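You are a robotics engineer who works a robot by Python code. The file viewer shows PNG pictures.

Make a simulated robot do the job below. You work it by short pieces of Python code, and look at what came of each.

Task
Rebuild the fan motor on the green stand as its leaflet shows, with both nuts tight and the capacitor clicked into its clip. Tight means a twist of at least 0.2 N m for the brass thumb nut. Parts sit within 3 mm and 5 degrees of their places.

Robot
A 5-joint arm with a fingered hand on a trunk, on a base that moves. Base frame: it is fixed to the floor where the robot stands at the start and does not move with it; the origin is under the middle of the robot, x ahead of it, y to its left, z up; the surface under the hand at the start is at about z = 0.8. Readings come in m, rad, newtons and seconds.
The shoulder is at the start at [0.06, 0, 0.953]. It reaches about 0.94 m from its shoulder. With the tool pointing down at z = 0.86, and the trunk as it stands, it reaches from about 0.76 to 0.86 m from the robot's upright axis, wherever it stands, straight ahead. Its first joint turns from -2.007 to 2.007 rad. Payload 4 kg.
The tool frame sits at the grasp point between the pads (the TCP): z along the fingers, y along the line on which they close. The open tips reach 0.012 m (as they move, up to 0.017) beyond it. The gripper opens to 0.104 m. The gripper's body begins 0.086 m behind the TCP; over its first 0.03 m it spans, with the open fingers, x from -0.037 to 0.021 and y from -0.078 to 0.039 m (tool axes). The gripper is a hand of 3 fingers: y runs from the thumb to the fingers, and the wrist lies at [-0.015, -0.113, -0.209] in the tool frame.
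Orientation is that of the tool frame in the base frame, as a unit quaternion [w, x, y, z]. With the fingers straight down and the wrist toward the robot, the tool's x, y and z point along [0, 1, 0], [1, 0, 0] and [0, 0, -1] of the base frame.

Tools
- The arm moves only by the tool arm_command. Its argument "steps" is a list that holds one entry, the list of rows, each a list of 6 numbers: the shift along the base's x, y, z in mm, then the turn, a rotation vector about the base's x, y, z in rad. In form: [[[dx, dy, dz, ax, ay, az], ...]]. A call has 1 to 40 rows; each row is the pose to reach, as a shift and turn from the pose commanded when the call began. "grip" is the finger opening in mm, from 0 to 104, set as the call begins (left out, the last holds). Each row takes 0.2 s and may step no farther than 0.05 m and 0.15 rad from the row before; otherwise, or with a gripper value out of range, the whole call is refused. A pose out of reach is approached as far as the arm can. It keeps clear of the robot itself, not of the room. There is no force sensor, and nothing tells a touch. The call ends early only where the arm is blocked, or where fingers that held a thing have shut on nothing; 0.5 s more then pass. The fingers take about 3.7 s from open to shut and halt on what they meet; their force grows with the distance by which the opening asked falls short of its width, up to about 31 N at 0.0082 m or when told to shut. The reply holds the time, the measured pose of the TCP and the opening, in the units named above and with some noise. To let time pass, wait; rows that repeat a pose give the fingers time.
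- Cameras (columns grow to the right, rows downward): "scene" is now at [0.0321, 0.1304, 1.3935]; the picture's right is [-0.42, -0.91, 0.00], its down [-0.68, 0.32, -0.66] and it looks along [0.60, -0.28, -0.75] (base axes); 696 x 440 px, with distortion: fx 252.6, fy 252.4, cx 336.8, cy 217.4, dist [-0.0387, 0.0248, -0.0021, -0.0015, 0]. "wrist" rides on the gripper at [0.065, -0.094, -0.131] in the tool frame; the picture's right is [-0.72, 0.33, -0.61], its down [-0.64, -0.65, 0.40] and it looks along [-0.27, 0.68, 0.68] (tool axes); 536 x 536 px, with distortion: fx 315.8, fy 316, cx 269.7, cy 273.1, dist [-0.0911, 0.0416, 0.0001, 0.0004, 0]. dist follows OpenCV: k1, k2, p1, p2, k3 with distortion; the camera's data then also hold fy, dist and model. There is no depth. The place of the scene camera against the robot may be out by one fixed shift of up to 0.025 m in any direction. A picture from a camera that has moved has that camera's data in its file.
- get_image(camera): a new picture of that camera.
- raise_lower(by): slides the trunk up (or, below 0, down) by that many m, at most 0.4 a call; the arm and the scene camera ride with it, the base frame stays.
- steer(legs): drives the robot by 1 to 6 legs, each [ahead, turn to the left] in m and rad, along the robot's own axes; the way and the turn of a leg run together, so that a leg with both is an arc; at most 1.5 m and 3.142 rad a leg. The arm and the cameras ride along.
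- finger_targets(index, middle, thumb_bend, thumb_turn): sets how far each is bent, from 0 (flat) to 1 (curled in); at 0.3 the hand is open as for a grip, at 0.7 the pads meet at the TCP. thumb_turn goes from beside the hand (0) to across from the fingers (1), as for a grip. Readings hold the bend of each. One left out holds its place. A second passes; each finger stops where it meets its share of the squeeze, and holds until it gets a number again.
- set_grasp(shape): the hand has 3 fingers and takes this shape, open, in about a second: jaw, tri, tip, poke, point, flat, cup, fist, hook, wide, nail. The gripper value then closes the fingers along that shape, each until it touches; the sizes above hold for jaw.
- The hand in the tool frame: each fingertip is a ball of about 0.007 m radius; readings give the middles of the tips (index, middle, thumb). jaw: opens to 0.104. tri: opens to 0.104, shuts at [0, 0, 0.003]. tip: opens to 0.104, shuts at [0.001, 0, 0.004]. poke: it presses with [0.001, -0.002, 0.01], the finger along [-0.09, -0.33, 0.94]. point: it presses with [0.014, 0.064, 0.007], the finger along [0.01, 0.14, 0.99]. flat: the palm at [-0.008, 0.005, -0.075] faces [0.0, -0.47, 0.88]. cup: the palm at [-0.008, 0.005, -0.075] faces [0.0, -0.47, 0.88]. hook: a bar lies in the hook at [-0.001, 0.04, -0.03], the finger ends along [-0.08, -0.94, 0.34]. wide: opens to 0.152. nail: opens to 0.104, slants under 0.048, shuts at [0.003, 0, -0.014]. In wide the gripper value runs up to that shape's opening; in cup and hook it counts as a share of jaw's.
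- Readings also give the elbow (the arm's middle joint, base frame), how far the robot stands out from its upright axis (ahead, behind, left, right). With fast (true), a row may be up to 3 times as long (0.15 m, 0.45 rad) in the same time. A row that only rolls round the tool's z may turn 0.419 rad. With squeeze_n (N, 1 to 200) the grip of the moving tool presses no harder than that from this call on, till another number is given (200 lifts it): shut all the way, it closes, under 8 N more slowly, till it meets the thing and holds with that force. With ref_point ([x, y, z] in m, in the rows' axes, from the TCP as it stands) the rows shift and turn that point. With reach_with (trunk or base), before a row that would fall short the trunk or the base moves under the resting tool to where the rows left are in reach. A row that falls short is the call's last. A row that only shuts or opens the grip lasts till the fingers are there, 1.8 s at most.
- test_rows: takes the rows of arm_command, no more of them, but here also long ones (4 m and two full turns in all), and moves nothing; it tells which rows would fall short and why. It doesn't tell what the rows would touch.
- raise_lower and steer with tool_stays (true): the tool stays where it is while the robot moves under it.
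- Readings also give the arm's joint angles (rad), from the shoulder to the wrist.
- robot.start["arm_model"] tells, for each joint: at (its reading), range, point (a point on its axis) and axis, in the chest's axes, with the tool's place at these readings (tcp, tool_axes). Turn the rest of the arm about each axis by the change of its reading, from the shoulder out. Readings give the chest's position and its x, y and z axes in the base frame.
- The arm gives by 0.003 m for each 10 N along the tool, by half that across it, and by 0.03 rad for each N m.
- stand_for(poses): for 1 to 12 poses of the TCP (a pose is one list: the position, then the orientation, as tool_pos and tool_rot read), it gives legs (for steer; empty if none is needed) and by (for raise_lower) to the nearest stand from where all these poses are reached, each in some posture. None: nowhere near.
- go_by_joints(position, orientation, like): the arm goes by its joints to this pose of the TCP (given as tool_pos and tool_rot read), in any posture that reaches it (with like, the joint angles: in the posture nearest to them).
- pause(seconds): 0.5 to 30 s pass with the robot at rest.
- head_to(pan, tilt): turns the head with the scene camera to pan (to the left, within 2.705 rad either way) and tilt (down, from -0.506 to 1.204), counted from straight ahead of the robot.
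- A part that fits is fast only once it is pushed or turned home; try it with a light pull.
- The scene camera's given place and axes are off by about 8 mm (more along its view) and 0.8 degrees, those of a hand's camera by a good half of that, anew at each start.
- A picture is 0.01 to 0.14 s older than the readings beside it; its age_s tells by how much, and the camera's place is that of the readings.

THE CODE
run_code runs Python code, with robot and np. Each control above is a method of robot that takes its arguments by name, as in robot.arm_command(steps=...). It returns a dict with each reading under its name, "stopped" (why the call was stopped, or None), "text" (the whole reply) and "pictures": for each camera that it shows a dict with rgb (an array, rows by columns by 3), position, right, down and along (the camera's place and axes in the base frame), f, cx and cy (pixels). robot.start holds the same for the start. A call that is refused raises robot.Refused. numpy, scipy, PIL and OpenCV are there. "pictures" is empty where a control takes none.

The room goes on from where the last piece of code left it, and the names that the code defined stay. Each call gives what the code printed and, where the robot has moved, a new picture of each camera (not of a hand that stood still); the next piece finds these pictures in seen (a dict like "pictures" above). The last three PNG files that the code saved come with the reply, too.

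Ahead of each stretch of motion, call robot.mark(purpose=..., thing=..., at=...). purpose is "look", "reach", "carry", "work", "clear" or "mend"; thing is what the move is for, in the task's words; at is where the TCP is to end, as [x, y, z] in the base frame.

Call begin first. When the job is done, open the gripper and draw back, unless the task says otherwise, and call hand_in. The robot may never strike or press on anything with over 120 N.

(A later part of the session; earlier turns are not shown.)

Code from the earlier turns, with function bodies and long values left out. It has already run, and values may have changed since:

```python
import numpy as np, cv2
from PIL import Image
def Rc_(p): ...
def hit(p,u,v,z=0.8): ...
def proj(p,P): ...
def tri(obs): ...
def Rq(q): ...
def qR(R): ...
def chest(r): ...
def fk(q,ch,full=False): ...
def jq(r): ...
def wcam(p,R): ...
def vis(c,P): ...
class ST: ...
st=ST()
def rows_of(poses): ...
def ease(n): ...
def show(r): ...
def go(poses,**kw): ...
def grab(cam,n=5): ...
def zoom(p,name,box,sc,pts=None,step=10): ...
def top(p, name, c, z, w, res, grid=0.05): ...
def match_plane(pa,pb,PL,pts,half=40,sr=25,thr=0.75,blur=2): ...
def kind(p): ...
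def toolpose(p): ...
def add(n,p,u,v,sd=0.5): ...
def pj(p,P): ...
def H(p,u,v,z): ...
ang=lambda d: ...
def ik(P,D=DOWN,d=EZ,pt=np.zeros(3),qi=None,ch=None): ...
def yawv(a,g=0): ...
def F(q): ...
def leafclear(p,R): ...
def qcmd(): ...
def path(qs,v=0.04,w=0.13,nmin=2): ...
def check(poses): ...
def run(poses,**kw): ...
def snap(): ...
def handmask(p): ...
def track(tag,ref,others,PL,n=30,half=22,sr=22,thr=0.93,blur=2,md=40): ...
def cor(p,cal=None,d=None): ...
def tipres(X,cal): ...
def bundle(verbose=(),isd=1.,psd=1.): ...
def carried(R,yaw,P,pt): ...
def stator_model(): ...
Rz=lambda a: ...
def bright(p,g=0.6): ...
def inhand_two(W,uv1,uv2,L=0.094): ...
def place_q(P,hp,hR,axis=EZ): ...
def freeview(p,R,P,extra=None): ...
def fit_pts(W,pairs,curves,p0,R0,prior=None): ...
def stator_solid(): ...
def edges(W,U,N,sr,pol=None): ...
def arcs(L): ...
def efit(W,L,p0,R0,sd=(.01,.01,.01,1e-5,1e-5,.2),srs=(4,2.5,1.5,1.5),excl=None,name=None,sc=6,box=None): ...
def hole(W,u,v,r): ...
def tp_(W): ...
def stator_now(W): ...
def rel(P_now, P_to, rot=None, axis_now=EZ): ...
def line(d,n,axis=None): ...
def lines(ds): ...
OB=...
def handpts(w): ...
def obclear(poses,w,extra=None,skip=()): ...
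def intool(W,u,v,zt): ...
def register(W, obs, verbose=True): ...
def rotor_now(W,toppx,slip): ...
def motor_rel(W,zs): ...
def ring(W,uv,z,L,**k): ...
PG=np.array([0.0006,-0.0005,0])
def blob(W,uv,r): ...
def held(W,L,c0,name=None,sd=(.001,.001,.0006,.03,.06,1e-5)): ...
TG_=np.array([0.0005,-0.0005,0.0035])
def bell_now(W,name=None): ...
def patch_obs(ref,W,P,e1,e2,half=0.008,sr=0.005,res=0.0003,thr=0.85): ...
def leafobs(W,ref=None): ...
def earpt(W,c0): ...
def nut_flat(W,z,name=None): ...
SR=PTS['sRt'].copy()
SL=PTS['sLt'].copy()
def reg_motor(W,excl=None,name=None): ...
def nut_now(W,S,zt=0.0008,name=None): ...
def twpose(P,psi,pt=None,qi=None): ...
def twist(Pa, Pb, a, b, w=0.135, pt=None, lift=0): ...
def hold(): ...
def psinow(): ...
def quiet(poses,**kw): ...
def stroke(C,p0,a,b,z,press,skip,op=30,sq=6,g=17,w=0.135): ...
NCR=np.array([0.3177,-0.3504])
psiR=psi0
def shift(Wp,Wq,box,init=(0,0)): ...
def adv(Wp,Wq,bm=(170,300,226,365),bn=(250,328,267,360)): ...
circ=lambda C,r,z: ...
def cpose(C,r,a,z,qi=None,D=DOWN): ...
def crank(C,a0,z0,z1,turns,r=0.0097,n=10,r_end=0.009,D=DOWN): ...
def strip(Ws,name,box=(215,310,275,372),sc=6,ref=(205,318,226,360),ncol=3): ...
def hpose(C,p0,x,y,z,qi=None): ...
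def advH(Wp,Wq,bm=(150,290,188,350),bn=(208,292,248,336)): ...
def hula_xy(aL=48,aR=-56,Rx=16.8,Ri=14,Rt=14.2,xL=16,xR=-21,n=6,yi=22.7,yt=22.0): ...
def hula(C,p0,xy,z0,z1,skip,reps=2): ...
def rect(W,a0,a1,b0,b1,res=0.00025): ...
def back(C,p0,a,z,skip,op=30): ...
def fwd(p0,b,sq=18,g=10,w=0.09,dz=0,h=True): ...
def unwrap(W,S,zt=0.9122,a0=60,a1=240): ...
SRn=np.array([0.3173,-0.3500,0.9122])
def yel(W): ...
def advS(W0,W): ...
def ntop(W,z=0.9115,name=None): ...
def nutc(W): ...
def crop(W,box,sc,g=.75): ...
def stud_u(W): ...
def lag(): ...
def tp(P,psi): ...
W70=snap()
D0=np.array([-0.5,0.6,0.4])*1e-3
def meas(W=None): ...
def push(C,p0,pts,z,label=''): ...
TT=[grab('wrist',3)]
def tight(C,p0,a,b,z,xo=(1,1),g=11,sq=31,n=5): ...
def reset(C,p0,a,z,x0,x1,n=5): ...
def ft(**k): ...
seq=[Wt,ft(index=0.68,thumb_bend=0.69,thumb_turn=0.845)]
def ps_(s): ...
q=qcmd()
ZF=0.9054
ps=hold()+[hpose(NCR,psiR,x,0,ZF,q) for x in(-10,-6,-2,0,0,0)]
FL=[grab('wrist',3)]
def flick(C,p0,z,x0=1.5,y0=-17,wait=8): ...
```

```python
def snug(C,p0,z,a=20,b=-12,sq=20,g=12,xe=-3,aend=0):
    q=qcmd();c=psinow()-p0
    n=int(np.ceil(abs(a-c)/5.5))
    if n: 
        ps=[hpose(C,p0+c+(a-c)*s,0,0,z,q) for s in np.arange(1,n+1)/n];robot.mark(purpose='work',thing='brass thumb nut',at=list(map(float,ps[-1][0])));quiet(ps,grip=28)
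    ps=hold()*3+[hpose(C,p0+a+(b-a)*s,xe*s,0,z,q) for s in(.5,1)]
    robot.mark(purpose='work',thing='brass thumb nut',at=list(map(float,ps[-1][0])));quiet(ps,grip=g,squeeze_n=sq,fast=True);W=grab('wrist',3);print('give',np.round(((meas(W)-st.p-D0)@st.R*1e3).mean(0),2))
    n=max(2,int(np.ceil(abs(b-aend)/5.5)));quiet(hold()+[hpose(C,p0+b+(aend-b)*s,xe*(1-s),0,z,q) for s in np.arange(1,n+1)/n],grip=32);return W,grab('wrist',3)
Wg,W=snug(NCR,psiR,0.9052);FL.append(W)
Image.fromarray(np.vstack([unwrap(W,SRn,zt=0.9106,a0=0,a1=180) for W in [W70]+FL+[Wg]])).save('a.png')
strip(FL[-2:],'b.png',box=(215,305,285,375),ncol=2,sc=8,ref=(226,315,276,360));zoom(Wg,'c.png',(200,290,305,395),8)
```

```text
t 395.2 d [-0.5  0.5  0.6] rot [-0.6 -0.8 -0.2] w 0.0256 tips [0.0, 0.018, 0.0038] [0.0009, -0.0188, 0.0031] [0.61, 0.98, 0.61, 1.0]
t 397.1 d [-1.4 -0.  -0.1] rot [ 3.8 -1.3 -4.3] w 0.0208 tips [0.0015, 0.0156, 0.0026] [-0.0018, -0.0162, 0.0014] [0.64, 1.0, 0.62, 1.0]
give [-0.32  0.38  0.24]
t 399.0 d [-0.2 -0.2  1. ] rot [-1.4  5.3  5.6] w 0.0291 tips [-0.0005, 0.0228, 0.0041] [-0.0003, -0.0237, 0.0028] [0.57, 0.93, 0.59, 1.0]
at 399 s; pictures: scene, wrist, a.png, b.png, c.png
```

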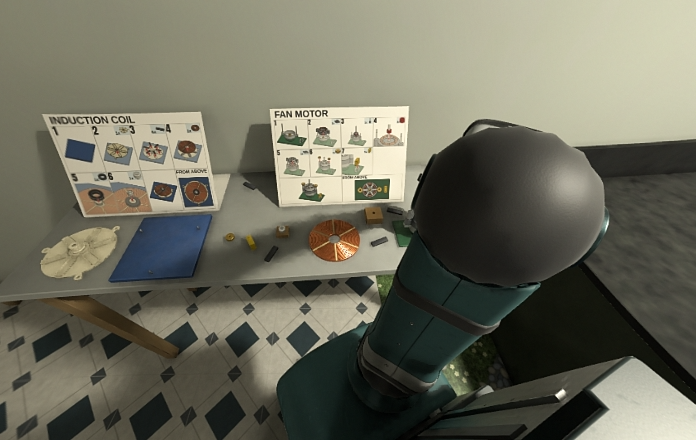

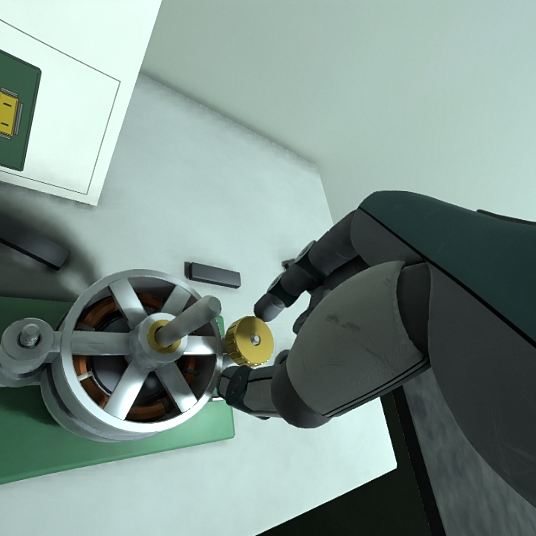

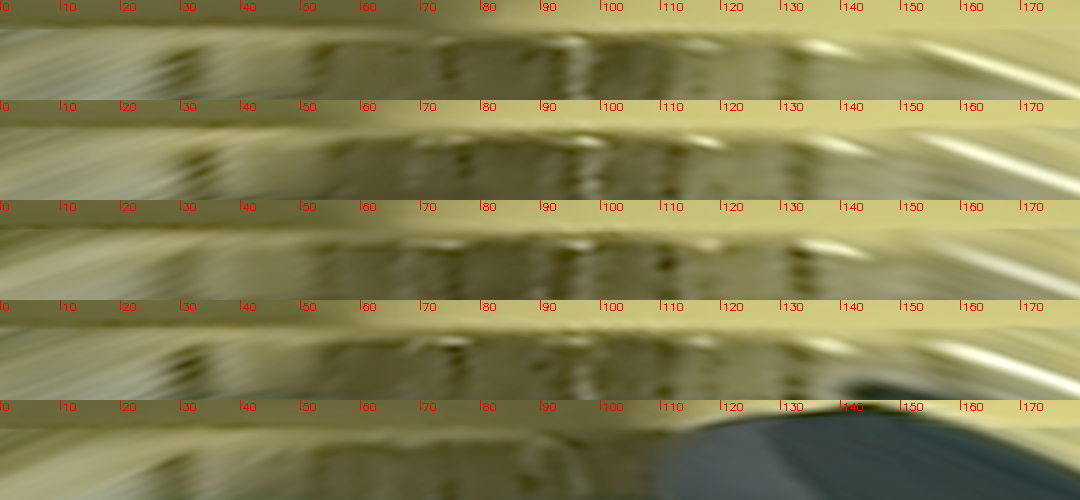

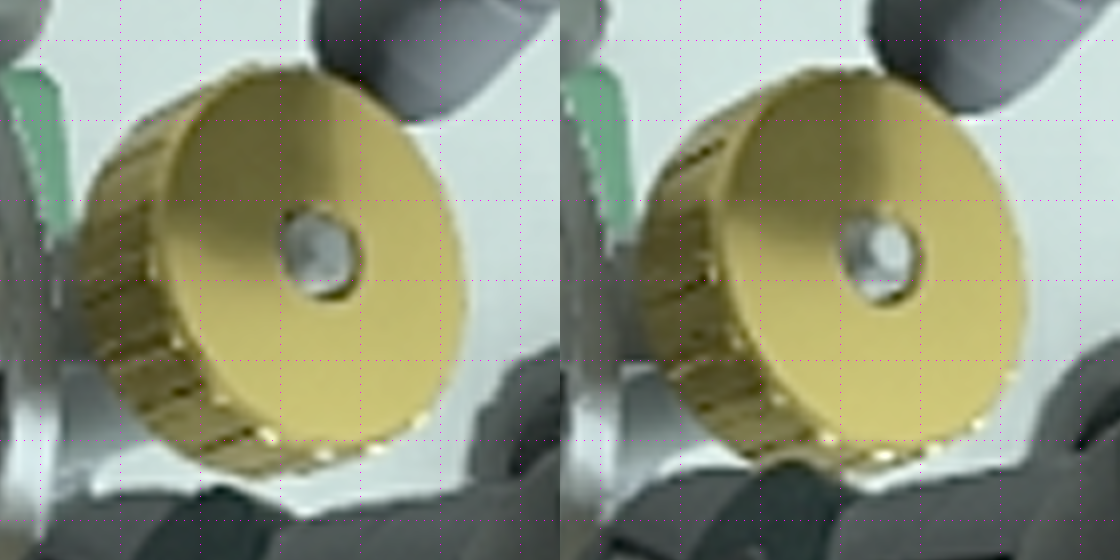

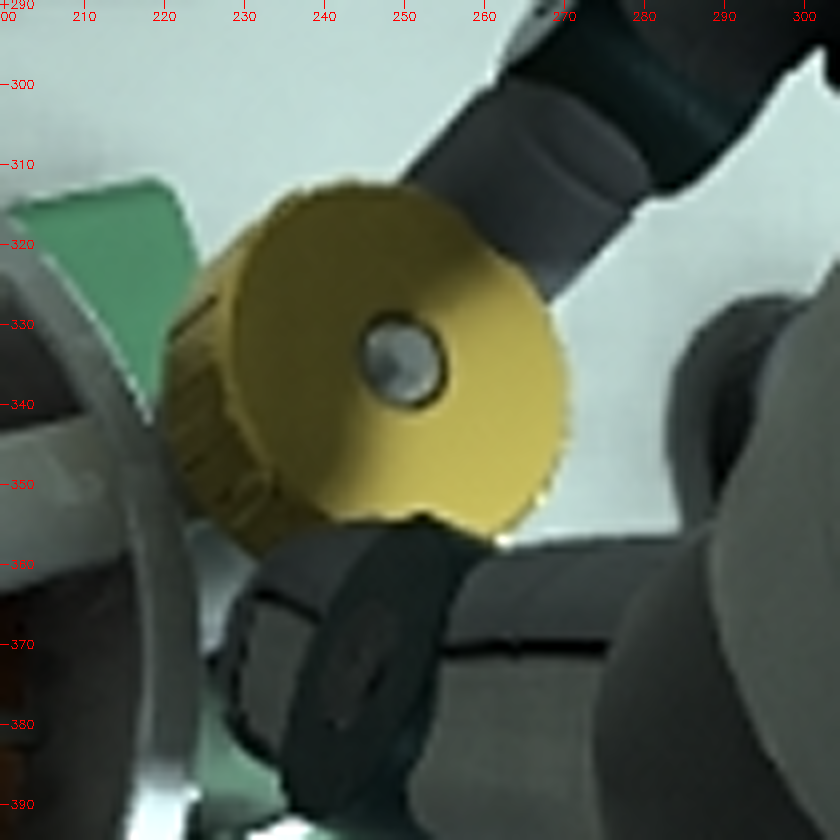

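```python
N1=np.array([0.551,0.221,0.8115]);OB['nR']=(SR[0],SR[1]-0.001,0.01225,0.9105)
q0=qcmd()
qa=ik(st.p+[0,0,0.03],qi=q0);qb=ik([0.325,-0.345,0.978],qi=q0);qc=ik([0.41,-0.23,0.982]);qd=ik([0.51,0.05,0.93]);qe=ik(np.r_[N1[:2],0.848],pt=PG)
ps=path([qa,qb,qc,qd,qe]);obclear(ps,34,skip=('nR',));print(check(ps),qe)
robot.mark(purpose='reach',thing='second brass thumb nut',at=list(map(float,ps[-1][0])))
r=run(ps,grip=38);W80=snap();zoom(W80,'b.png',(160,290,305,415),8,pj(cor(W80),N1))
```

```text
obstacle clearance (0.0038, 'motor', 0)
21 rows; every row is in reach ; leaflet clearance 0.078 minz 0.848
True [ 0.5877  0.2105  2.425  -0.1398 -0.0101]
21 rows; every row is in reach ; leaflet clearance 0.078 minz 0.848
t 403.4 stopped None pos [0.5526, 0.2197, 0.8482] cmd [0.5517 0.2206 0.848 ] roterr [-0.0033  0.0022  0.0013] w 0.0343 
 q [-0.393, 0.3, 0.0, 1.998, 0.0, 0.201, -0.007] base [0.0007, 0.0033, 0.004] chest [0.0013, -0.0003, 0.9521] 
 tips [[0.0008, 0.026, 0.0053], [-0.0085, -0.0031, -0.0475], [-0.0003, -0.0263, 0.0034]] bend [0.54, 0.93, 0.56, 1.0]
pic 72 true-cmd mm [-0.4576 -2.6907  0.6076] rot [-0.0046  0.0018  0.001 ]
at 403 s; pictures: scene, wrist, b.png
```

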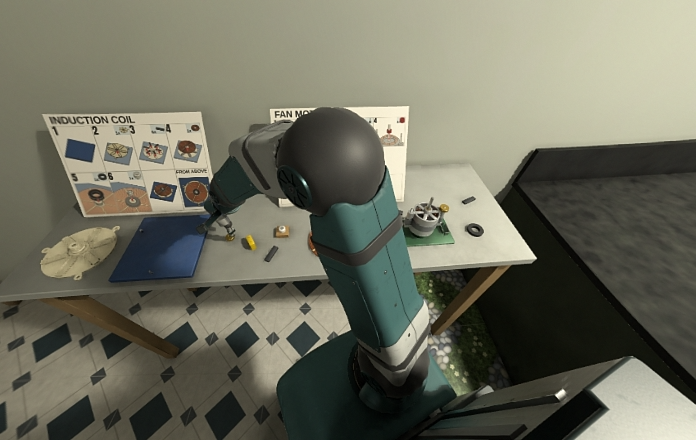

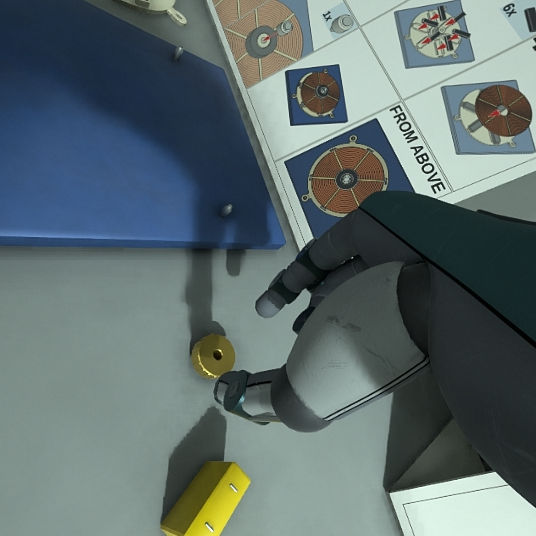

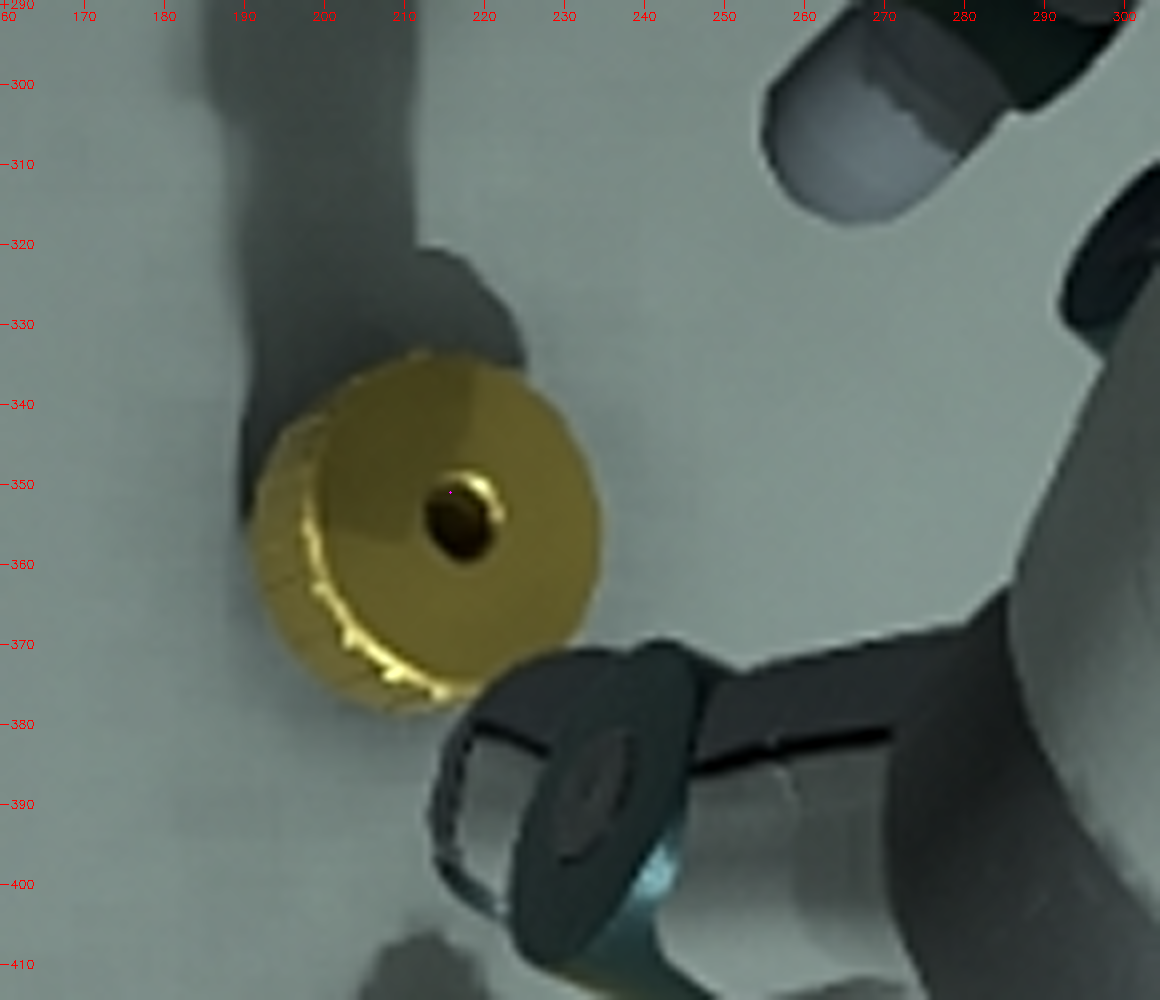

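```python
p,R=tp_(W80);X=H(W80,217.3,354.3,0.8115);e=R.T@(X-p);print(X,e)
sh=st.R@np.r_[e[:2]-PG[:2],0]*1e3;dz=(0.8135-st.p[2])*1e3
ps=lines([[sh[0]*a,sh[1]*a,dz*b] for a,b in[(.4,.15),(.9,.45),(1,.75),(1,.93),(1,1)]]);obclear(ps,36)
robot.mark(purpose='reach',thing='second brass thumb nut',at=list(map(float,ps[-1][0])))
r=run(ps,grip=34);W81=snap();e=nut_flat(W81,0.8115,'b.png')
```

```text
[0.5506 0.2189 0.8115] [ 0.0013 -0.      0.0371]
obstacle clearance (0.0046, 'cap', 4)
5 rows; every row is in reach ; leaflet clearance 0.067 minz 0.8135
t 404.8 stopped None pos [0.5508, 0.2217, 0.8132] cmd [0.5519 0.2214 0.8135] roterr [-0.0028 -0.0006  0.0022] w 0.032 
 q [-0.396, 0.367, 0.0, 2.023, 0.0, 0.108, -0.003] base [0.0007, 0.0033, 0.004] chest [0.0013, -0.0004, 0.9521] 
 tips [[-0.0004, 0.0235, 0.0052], [-0.0085, -0.0031, -0.0475], [-0.0001, -0.025, 0.0028]] bend [0.56, 0.93, 0.57, 1.0]
pic 73 true-cmd mm [ 0.96   -0.0987  0.4663] rot [-0.0022 -0.0001  0.0016]
fit 48 of 48 res by arc [(-0.24, 0.4), (0.01, 0.14), (0.37, 0.38), (-0.26, 0.32)]
nut [0.5531 0.2205 0.8115] in tool [-0.0008 -0.      0.0025]
at 405 s; pictures: scene, wrist, b.png
```

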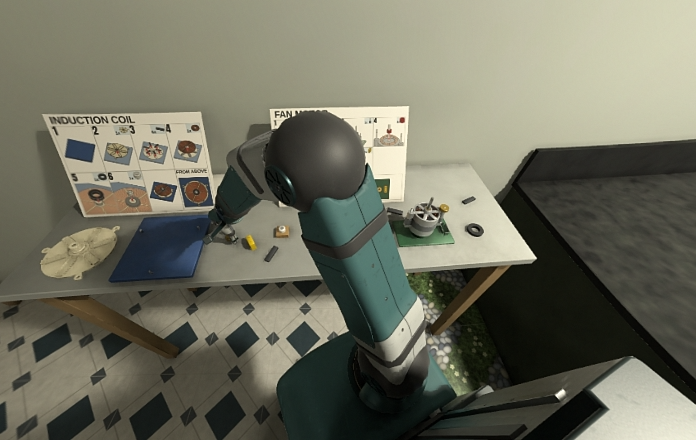

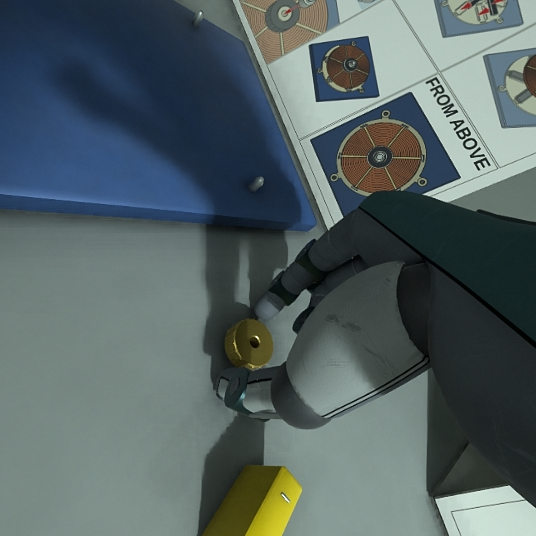

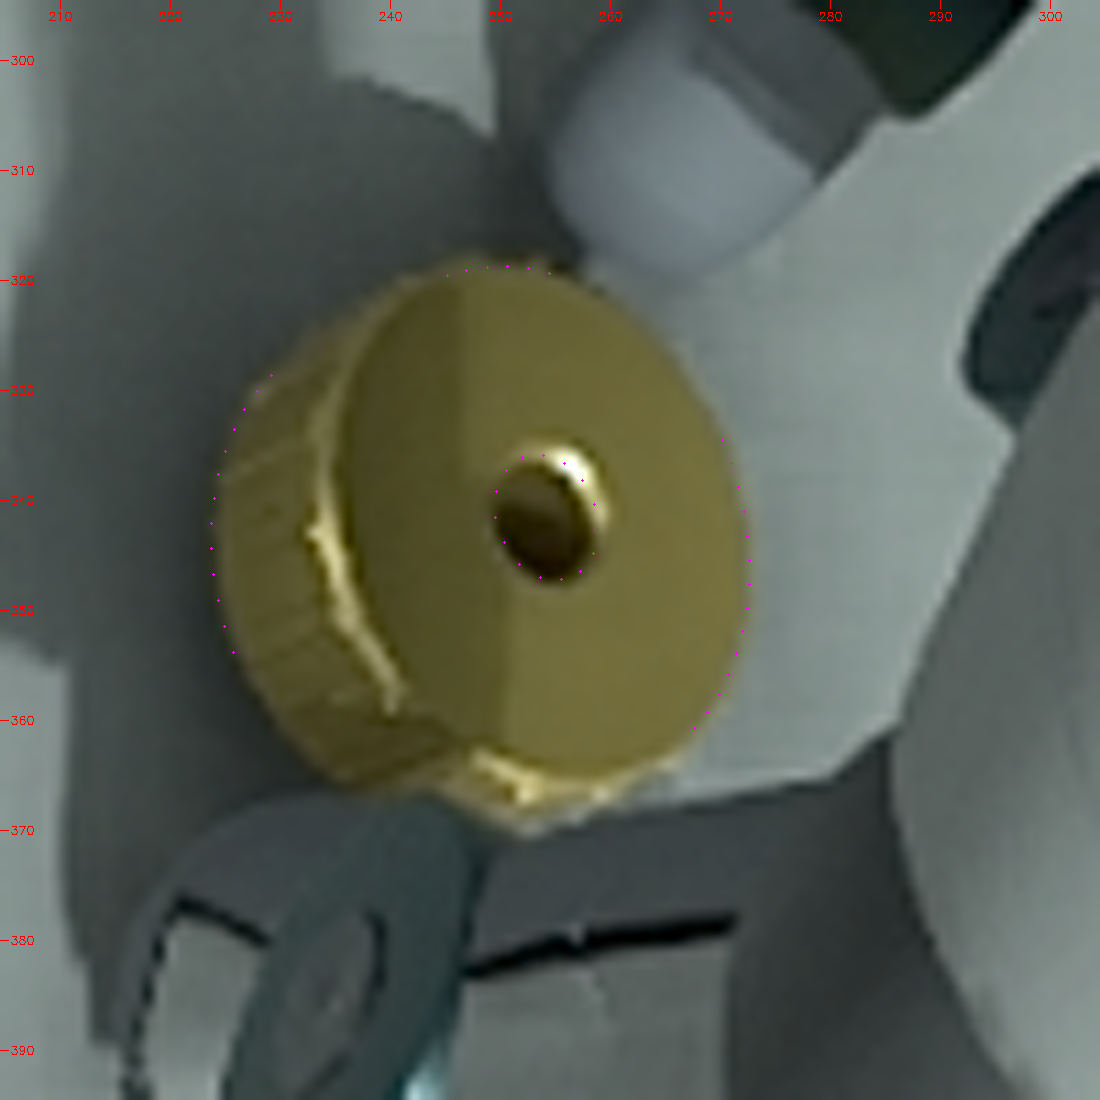

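```python
sh=st.R@np.array([-1.4,0.3,0])
robot.mark(purpose='reach',thing='second brass thumb nut',at=list(map(float,st.p+[sh[0]/1e3,sh[1]/1e3,-0.002])))
quiet(lines([[sh[0],sh[1],-1.0],[sh[0],sh[1],-2.0]]));W=grab('wrist',3);nut_flat(W,0.8115)
quiet(hold()*2,grip=17,squeeze_n=5);W82=snap();e=nut_flat(W82,0.8115,'b.png')
```

```text
t 405.7 d [-1.2  1.2  1.9] rot [-1.1 -1.7  4.5] w 0.0341 tips [-0.0003, 0.0245, 0.004] [-0.0001, -0.025, 0.0028] [0.56, 0.93, 0.57, 1.0]
fit 47 of 48 res by arc [(-0.07, 0.4), (0.25, 0.22), (0.34, 0.33), (-0.0, 0.27)]
nut [0.5523 0.2196 0.8115] in tool [-0.0005  0.0006  0.0029]
t 407.0 d [-1.3  1.2  2.2] rot [-1.1 -1.7  4.5] w 0.0195 tips [-0.0001, 0.0166, 0.0042] [-0.0001, -0.0181, 0.0025] [0.61, 0.97, 0.62, 1.0]
pic 74 true-cmd mm [-1.2372 -0.3375  3.2745] rot [-0.0028 -0.0019  0.0036]
fit 48 of 48 res by arc [(-0.22, 0.42), (0.25, 0.19), (0.47, 0.54), (0.02, 0.17)]
nut [0.5539 0.2203 0.8115] in tool [-0.0006  0.0024  0.0033]
at 407 s; pictures: scene, wrist, b.png
```

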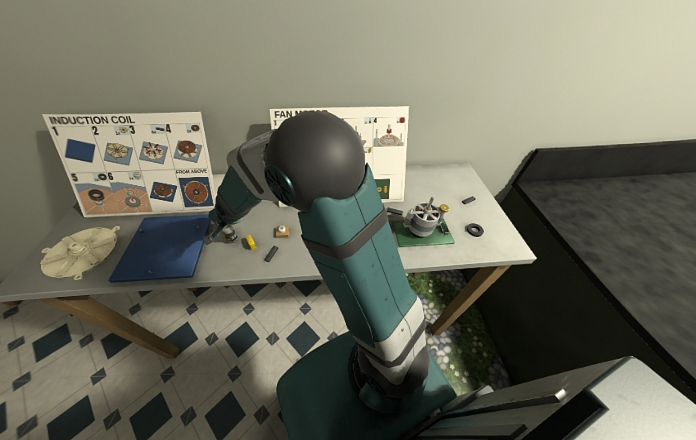

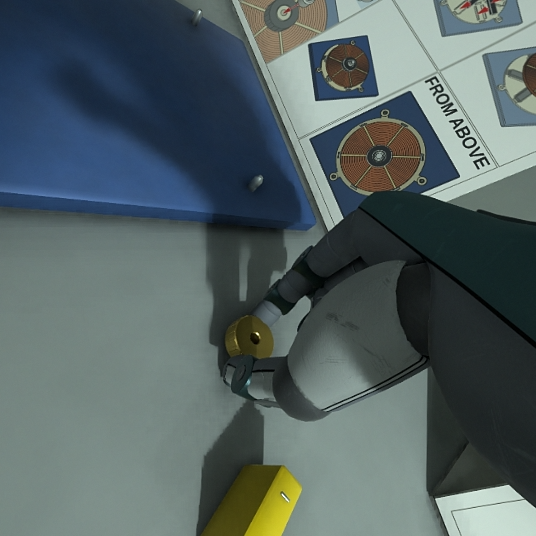

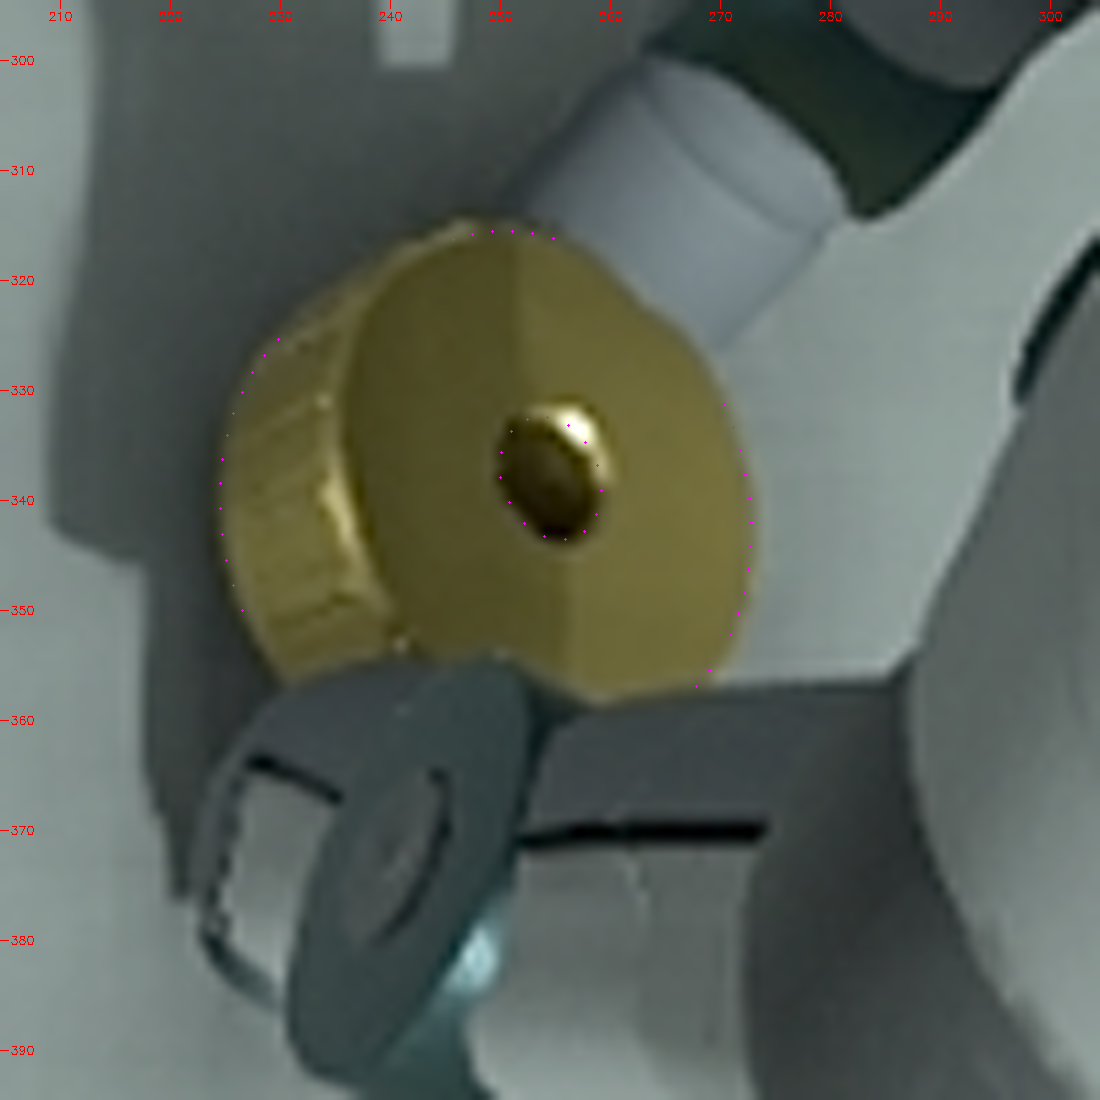

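```python
NCL=SL[:2]+[0,-0.0012]
q0=qcmd();qa=ik(st.p+[0,0,0.03],qi=q0);qb=ik([0.545,0.19,0.885],qi=q0);qc=ik([0.46,-0.06,0.955]);qd=ik(np.r_[NCL+[0.012,0.025],0.953],pt=TG_);qe=ik(np.r_[NCL,0.936],pt=TG_);qf=ik(np.r_[NCL,0.9230],pt=TG_)
ps=lines([[0,0,3],[0,0,9]]);p_,R_=st.p.copy(),st.R.copy();st.p,st.R=ps[-1];ps+=path([qa,qb,qc,qd,qe,qf],v=0.032);st.p,st.R=p_,R_
obclear(ps,22,extra=np.array([[0,0,0.006,0.0001]]),skip=('sL',))
robot.mark(purpose='carry',thing='second brass thumb nut',at=list(map(float,ps[-1][0])))
r=run(ps);W83=snap();d=nut_now(W83,SL,name='b.png');print(d,psinow())
```

```text
obstacle clearance (0.006, 'cap', 0)
24 rows; every row is in reach ; leaflet clearance 0.066 minz 0.8145
t 412.1 stopped None pos [0.3489, -0.263, 0.9272] cmd [ 0.3505 -0.2634  0.9265] roterr [0.     0.     0.0044] w 0.0188 
 q [0.775, -0.236, 0.0, 2.363, 0.0, 0.368, -0.002] base [0.0007, 0.0033, 0.004] chest [0.0011, -0.0004, 0.9521] 
 tips [[-0.0001, 0.0166, 0.0042], [-0.0088, -0.0028, -0.0563], [-0.0001, -0.0181, 0.0025]] bend [0.62, 0.99, 0.63, 1.0]
pic 75 true-cmd mm [0.0009 0.1068 1.0396] rot [-0.002  -0.0005  0.002 ]
fit 47 of 48 res by arc [(0.01, 0.35), (0.02, 0.51), (0.17, 0.46), (-0.1, 0.37)]
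in tool [0.0005 0.0004 0.0008] axis [-0.0123  0.0191  0.9997]
nut bottom - stud tip mm [ 0.7865 -1.8952  4.5674]
[-0.7865  1.8952 -4.5674] -44.45743520771909
at 412 s; pictures: scene, wrist, b.png
```

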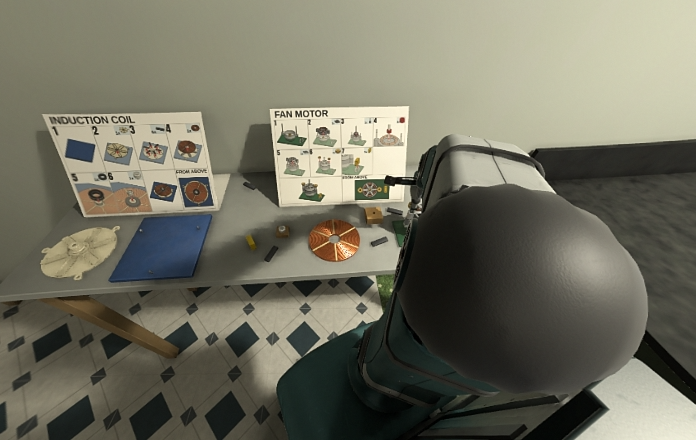

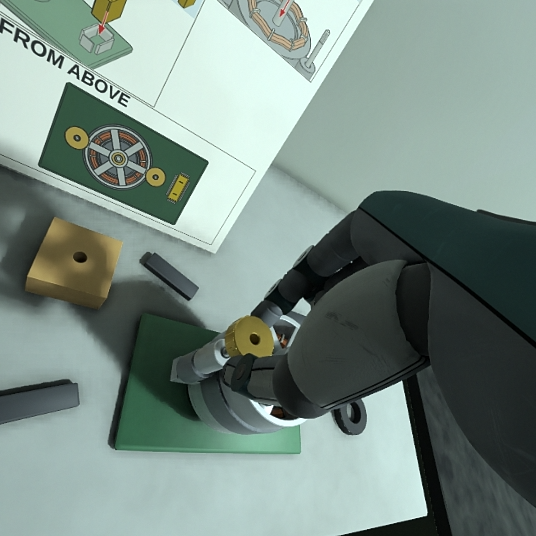

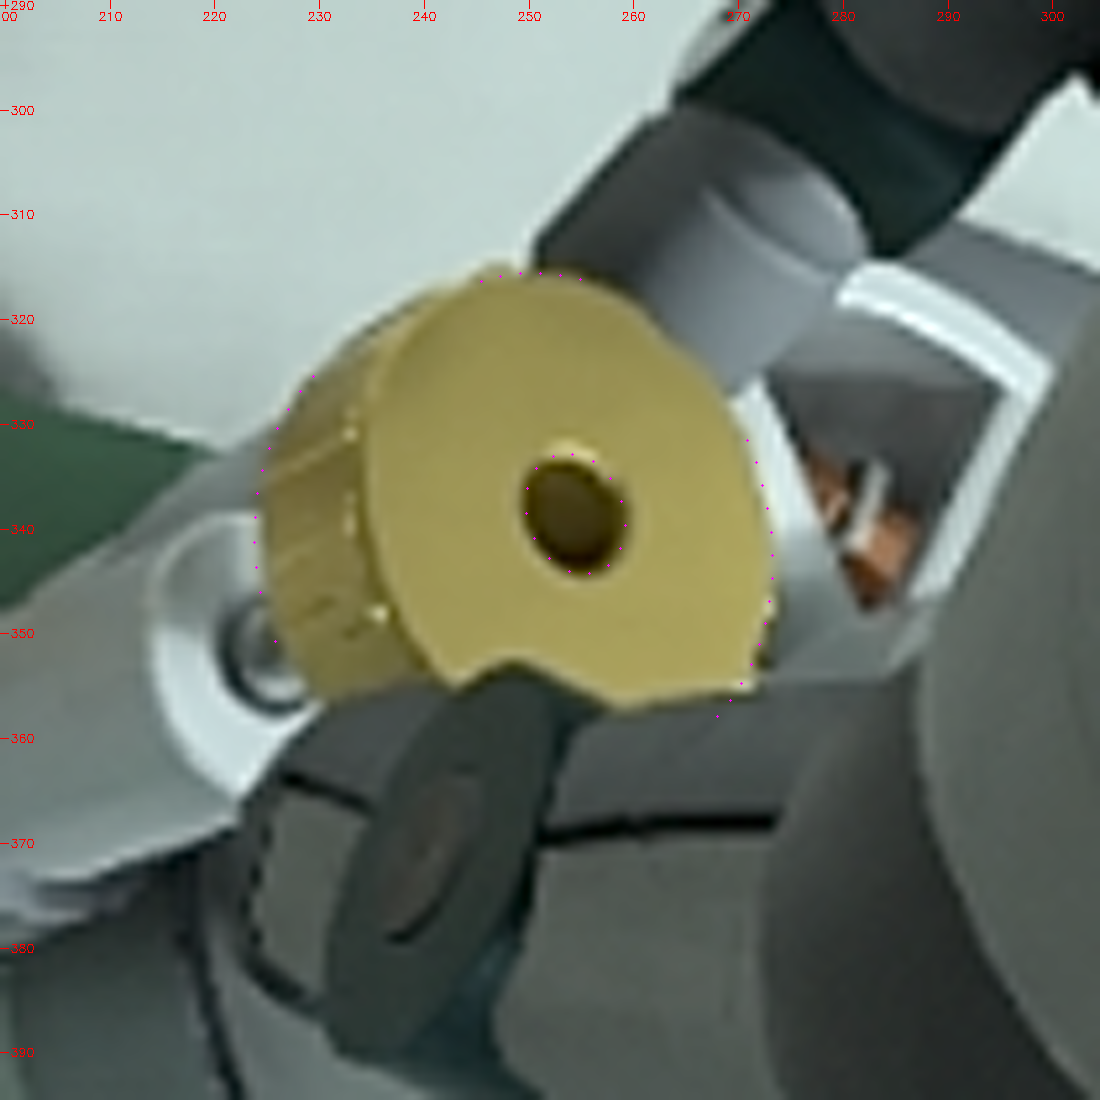

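```python
W=W83;p,R=tp_(W);c=cor(W)
ce,_=efit(W,[([0,0,0],0.0078,60,215,0),([0,0,0],0.0033,70,220,1)],H(W,226,352.3,0.899),np.eye(3),sd=(.002,.002,1e-5,1e-5,1e-5,1e-5),srs=(2.5,1.5,1.5));print('ear',ce,R.T@(ce-p)*1e3,pj(c,ce))
X=H(W,225.6,352.3,0.899);print('stud',X,R.T@(X-p)*1e3,'model',R.T@(SL-p)*1e3,'by readings',((SL-meas(W).mean(0))@R)*1e3)
zoom(bright(W,.75),'b.png',(205,332,245,372),25,np.vstack([pj(c,circ(ce,0.0078,0.899)),pj(c,circ(ce,0.0033,0.899)),pj(c,circ(X,0.00245,0.899))]))
```

```text
fit 23 of 24 res by arc [(-0.15, 0.48), (-0.0, 0.21)]
ear [ 0.3505 -0.2627  0.899 ] [ 0.4755 -0.4855 28.5383] [[225.5648 352.3685]]
stud [ 0.3505 -0.2627  0.899 ] [ 0.4749 -0.4369 28.5383] model [ 1.2991 -1.2913 15.3603] by readings [-55.185   47.9086 107.5867]
at 412 s; pictures: b.png
```

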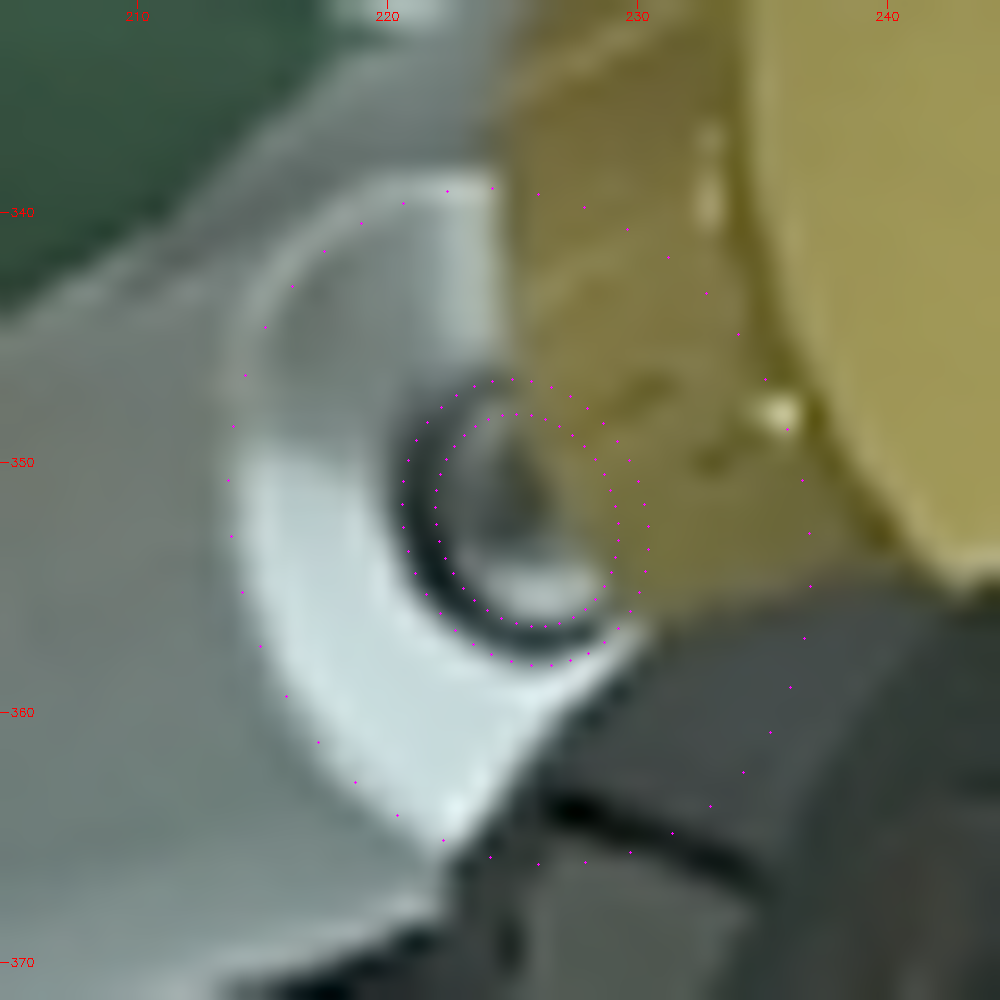

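```python
q0=np.array(robot.start['arm_model']['at'])[[0,1,3,5,6]]; print((meas(W83)-st.p)*1e3)
psiL=psinow();sh=st.R@np.array([-0.7,0.1,0])
robot.mark(purpose='carry',thing='second brass thumb nut',at=list(map(float,st.p+[0,0,-0.014])))
quiet(lines([[sh[0],sh[1],z] for z in(-2,-4.5,-6,-7.3,-8.6,-10)]));W84=snap();d=nut_now(W84,SL,name='b.png')
```

```text
[[-1.5716  0.4245  0.7   ]
 [ 0.8673 -0.1999 -0.2399]
 [ 0.0009  0.1068  1.0396]]
t 413.6 d [-0.9  0.8  1.2] rot [-1.5  3.7  3.9] w 0.0186 tips [-0.0001, 0.0166, 0.0042] [-0.0001, -0.0181, 0.0025] [0.62, 0.99, 0.63, 1.0]
pic 76 true-cmd mm [-1.0358  0.9367  0.8126] rot [-0.0006  0.0027  0.0029]
fit 45 of 48 res by arc [(0.11, 0.36), (-0.02, 0.28), (0.27, 0.4), (-0.09, 0.33)]
in tool [-0.001   0.0012  0.0008] axis [-0.1045 -0.1188  0.9874]
nut bottom - stud tip mm [-0.2139 -1.9422 -5.5381]
at 414 s; pictures: scene, wrist, b.png
```

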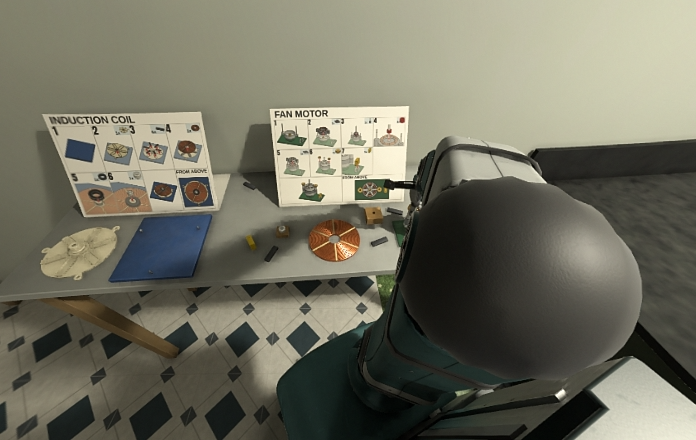

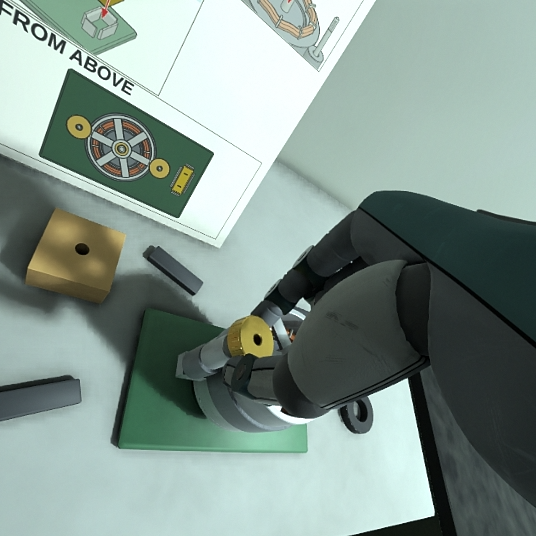

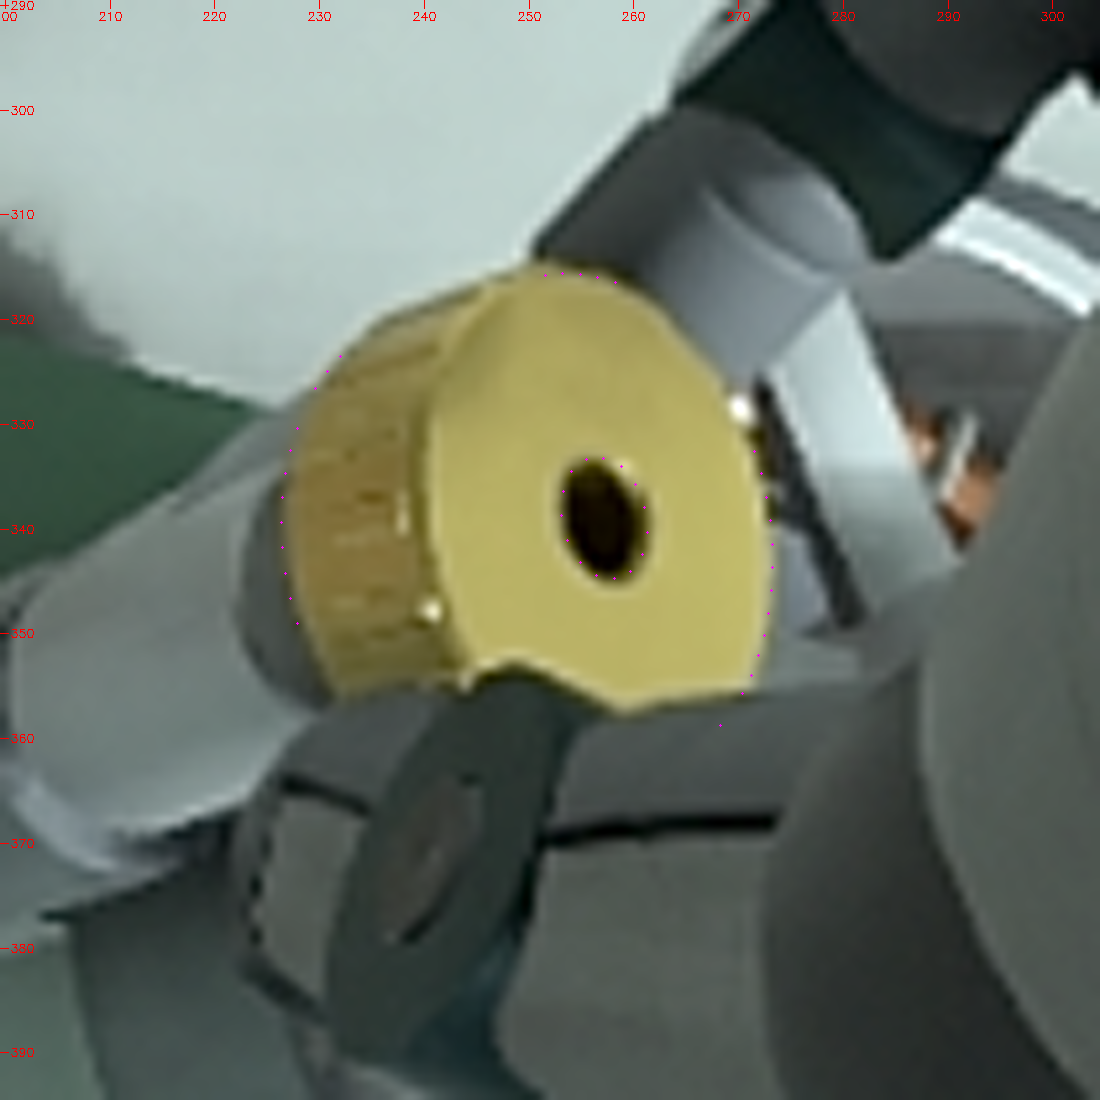

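```python
sh=st.R@np.array([1.5,0,0])
quiet(lines([[sh[0]*.6,sh[1]*.6,0],[sh[0],sh[1],-0.3],[sh[0],sh[1],-1.2],[sh[0],sh[1],-2.2]]));W85=snap();d=nut_now(W85,SL,name='b.png')
```

```text
t 414.7 d [-0.8 -1.1  1.2] rot [-0.   0.   2.9] w 0.0186 tips [-0.0001, 0.0166, 0.0042] [-0.0001, -0.0181, 0.0025] [0.62, 0.99, 0.63, 1.0]
pic 77 true-cmd mm [-2.0529  0.5833  1.3686] rot [ 0.0004 -0.0005 -0.0015]
fit 48 of 48 res by arc [(0.1, 0.48), (-0.29, 0.47), (0.25, 0.54), (-0.16, 0.2)]
in tool [-0.0006  0.0011  0.0008] axis [-0.0635 -0.034   0.9974]
nut bottom - stud tip mm [-0.409  -1.7473 -7.2809]
at 415 s; pictures: scene, wrist, b.png
```

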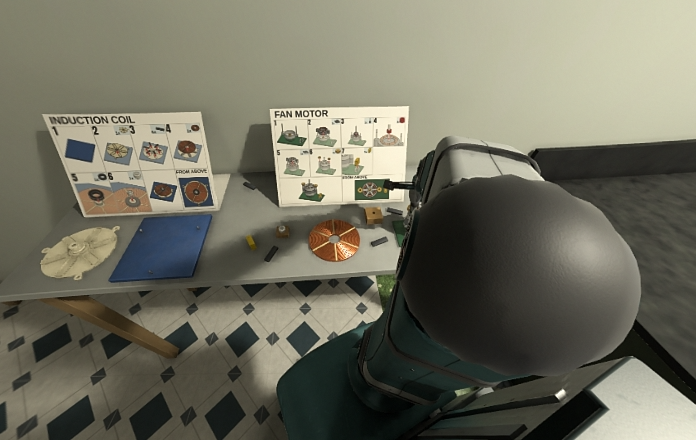

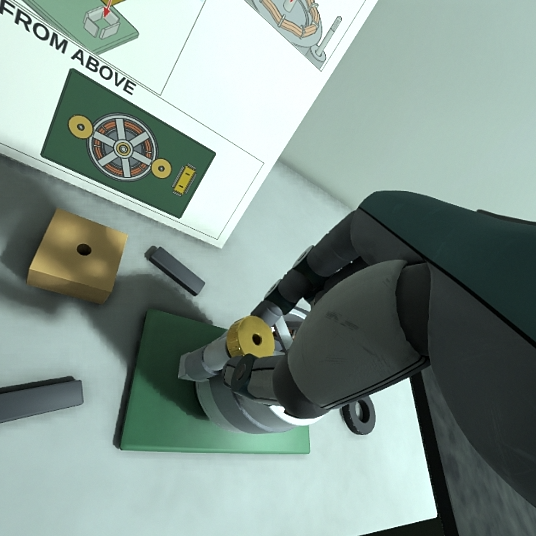

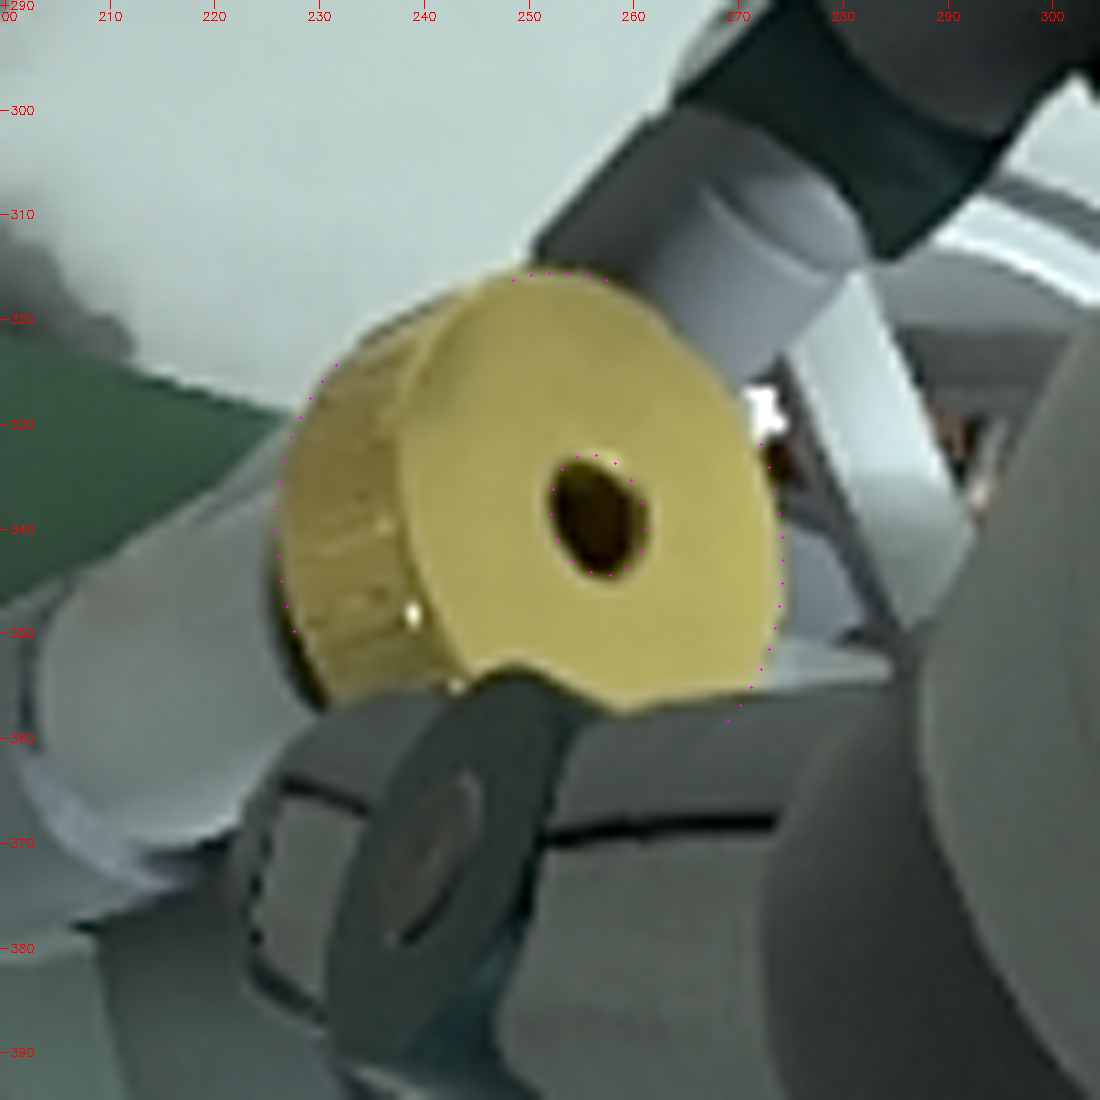

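```python
quiet(lines([[0,0,-1.2],[0,0,-2.4],[0,0,-3.6]]));W86=snap();d=nut_now(W86,SL,name='b.png');print(st.p+st.R@TG_)
OB['nL']=(SL[0],SL[1]-0.001,0.01225,0.914);SKL=('sL','eL','nL')
P=np.r_[NCL,0.9060]
for dl in(-25,-20,-15,-10,30,35,40,43):
    q=twpose(P,psiL+dl,qi=qcmd());p_,R_=st.p,st.R;st.p,st.R=F(q);print(dl,q,round(np.degrees(np.arccos(-st.R[2,2]))),round(leafclear(*F(q)),3),end=' ');obclear([F(q)],30,skip=SKL+('motor',));st.p,st.R=p_,R_
```

```text
t 415.6 d [-0.4 -1.2  2.7] rot [ 0.8 -1.8  2.6] w 0.0183 tips [0.0004, 0.0162, 0.0039] [-0.0006, -0.0188, 0.0043] [0.63, 0.99, 0.63, 1.0]
pic 78 true-cmd mm [-1.3375 -0.0177  2.4899] rot [-0.0008  0.      0.0008]
fit 43 of 48 res by arc [(0.12, 0.42), (0.19, 0.31), (0.42, 0.32), (0.21, 0.53)]
in tool [-0.0008  0.0005  0.0008] axis [-0.05    0.0317  0.9982]
nut bottom - stud tip mm [-0.3686 -2.6648 -9.7675]
[ 0.3511 -0.2622  0.9072]
-25 [ 0.818  -0.2562  2.4842  0.2037  0.5019] 18 0.124 obstacle clearance (-0.0132, 'shaft', 0)
-20 [ 0.8107 -0.2419  2.4547  0.2438  0.3975] 14 0.12 obstacle clearance (-0.0073, 'shaft', 0)
-15 [ 0.8028 -0.2301  2.4315  0.2731  0.2958] 10 0.118 obstacle clearance (-0.0016, 'shaft', 0)
-10 [ 0.7944 -0.2207  2.4137  0.2937  0.1959] 7 0.115 obstacle clearance (0.0047, 'shaft', 0)
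30 [ 0.7155 -0.2466  2.4567  0.1939 -0.5935] 22 0.109 obstacle clearance (0.02, 'wind', 0)
35 [ 0.7048 -0.2633  2.4907  0.137  -0.6989] 27 0.11 obstacle clearance (0.0191, 'wind', 0)
40 [ 0.694  -0.2824  2.5349  0.0602 -0.809 ] 32 0.111 obstacle clearance (0.0182, 'wind', 0)
43 [ 0.6875 -0.2943  2.5675  0.0008 -0.8783] 36 0.112 obstacle clearance (0.0177, 'wind', 0)
at 416 s; pictures: scene, wrist, b.png
```

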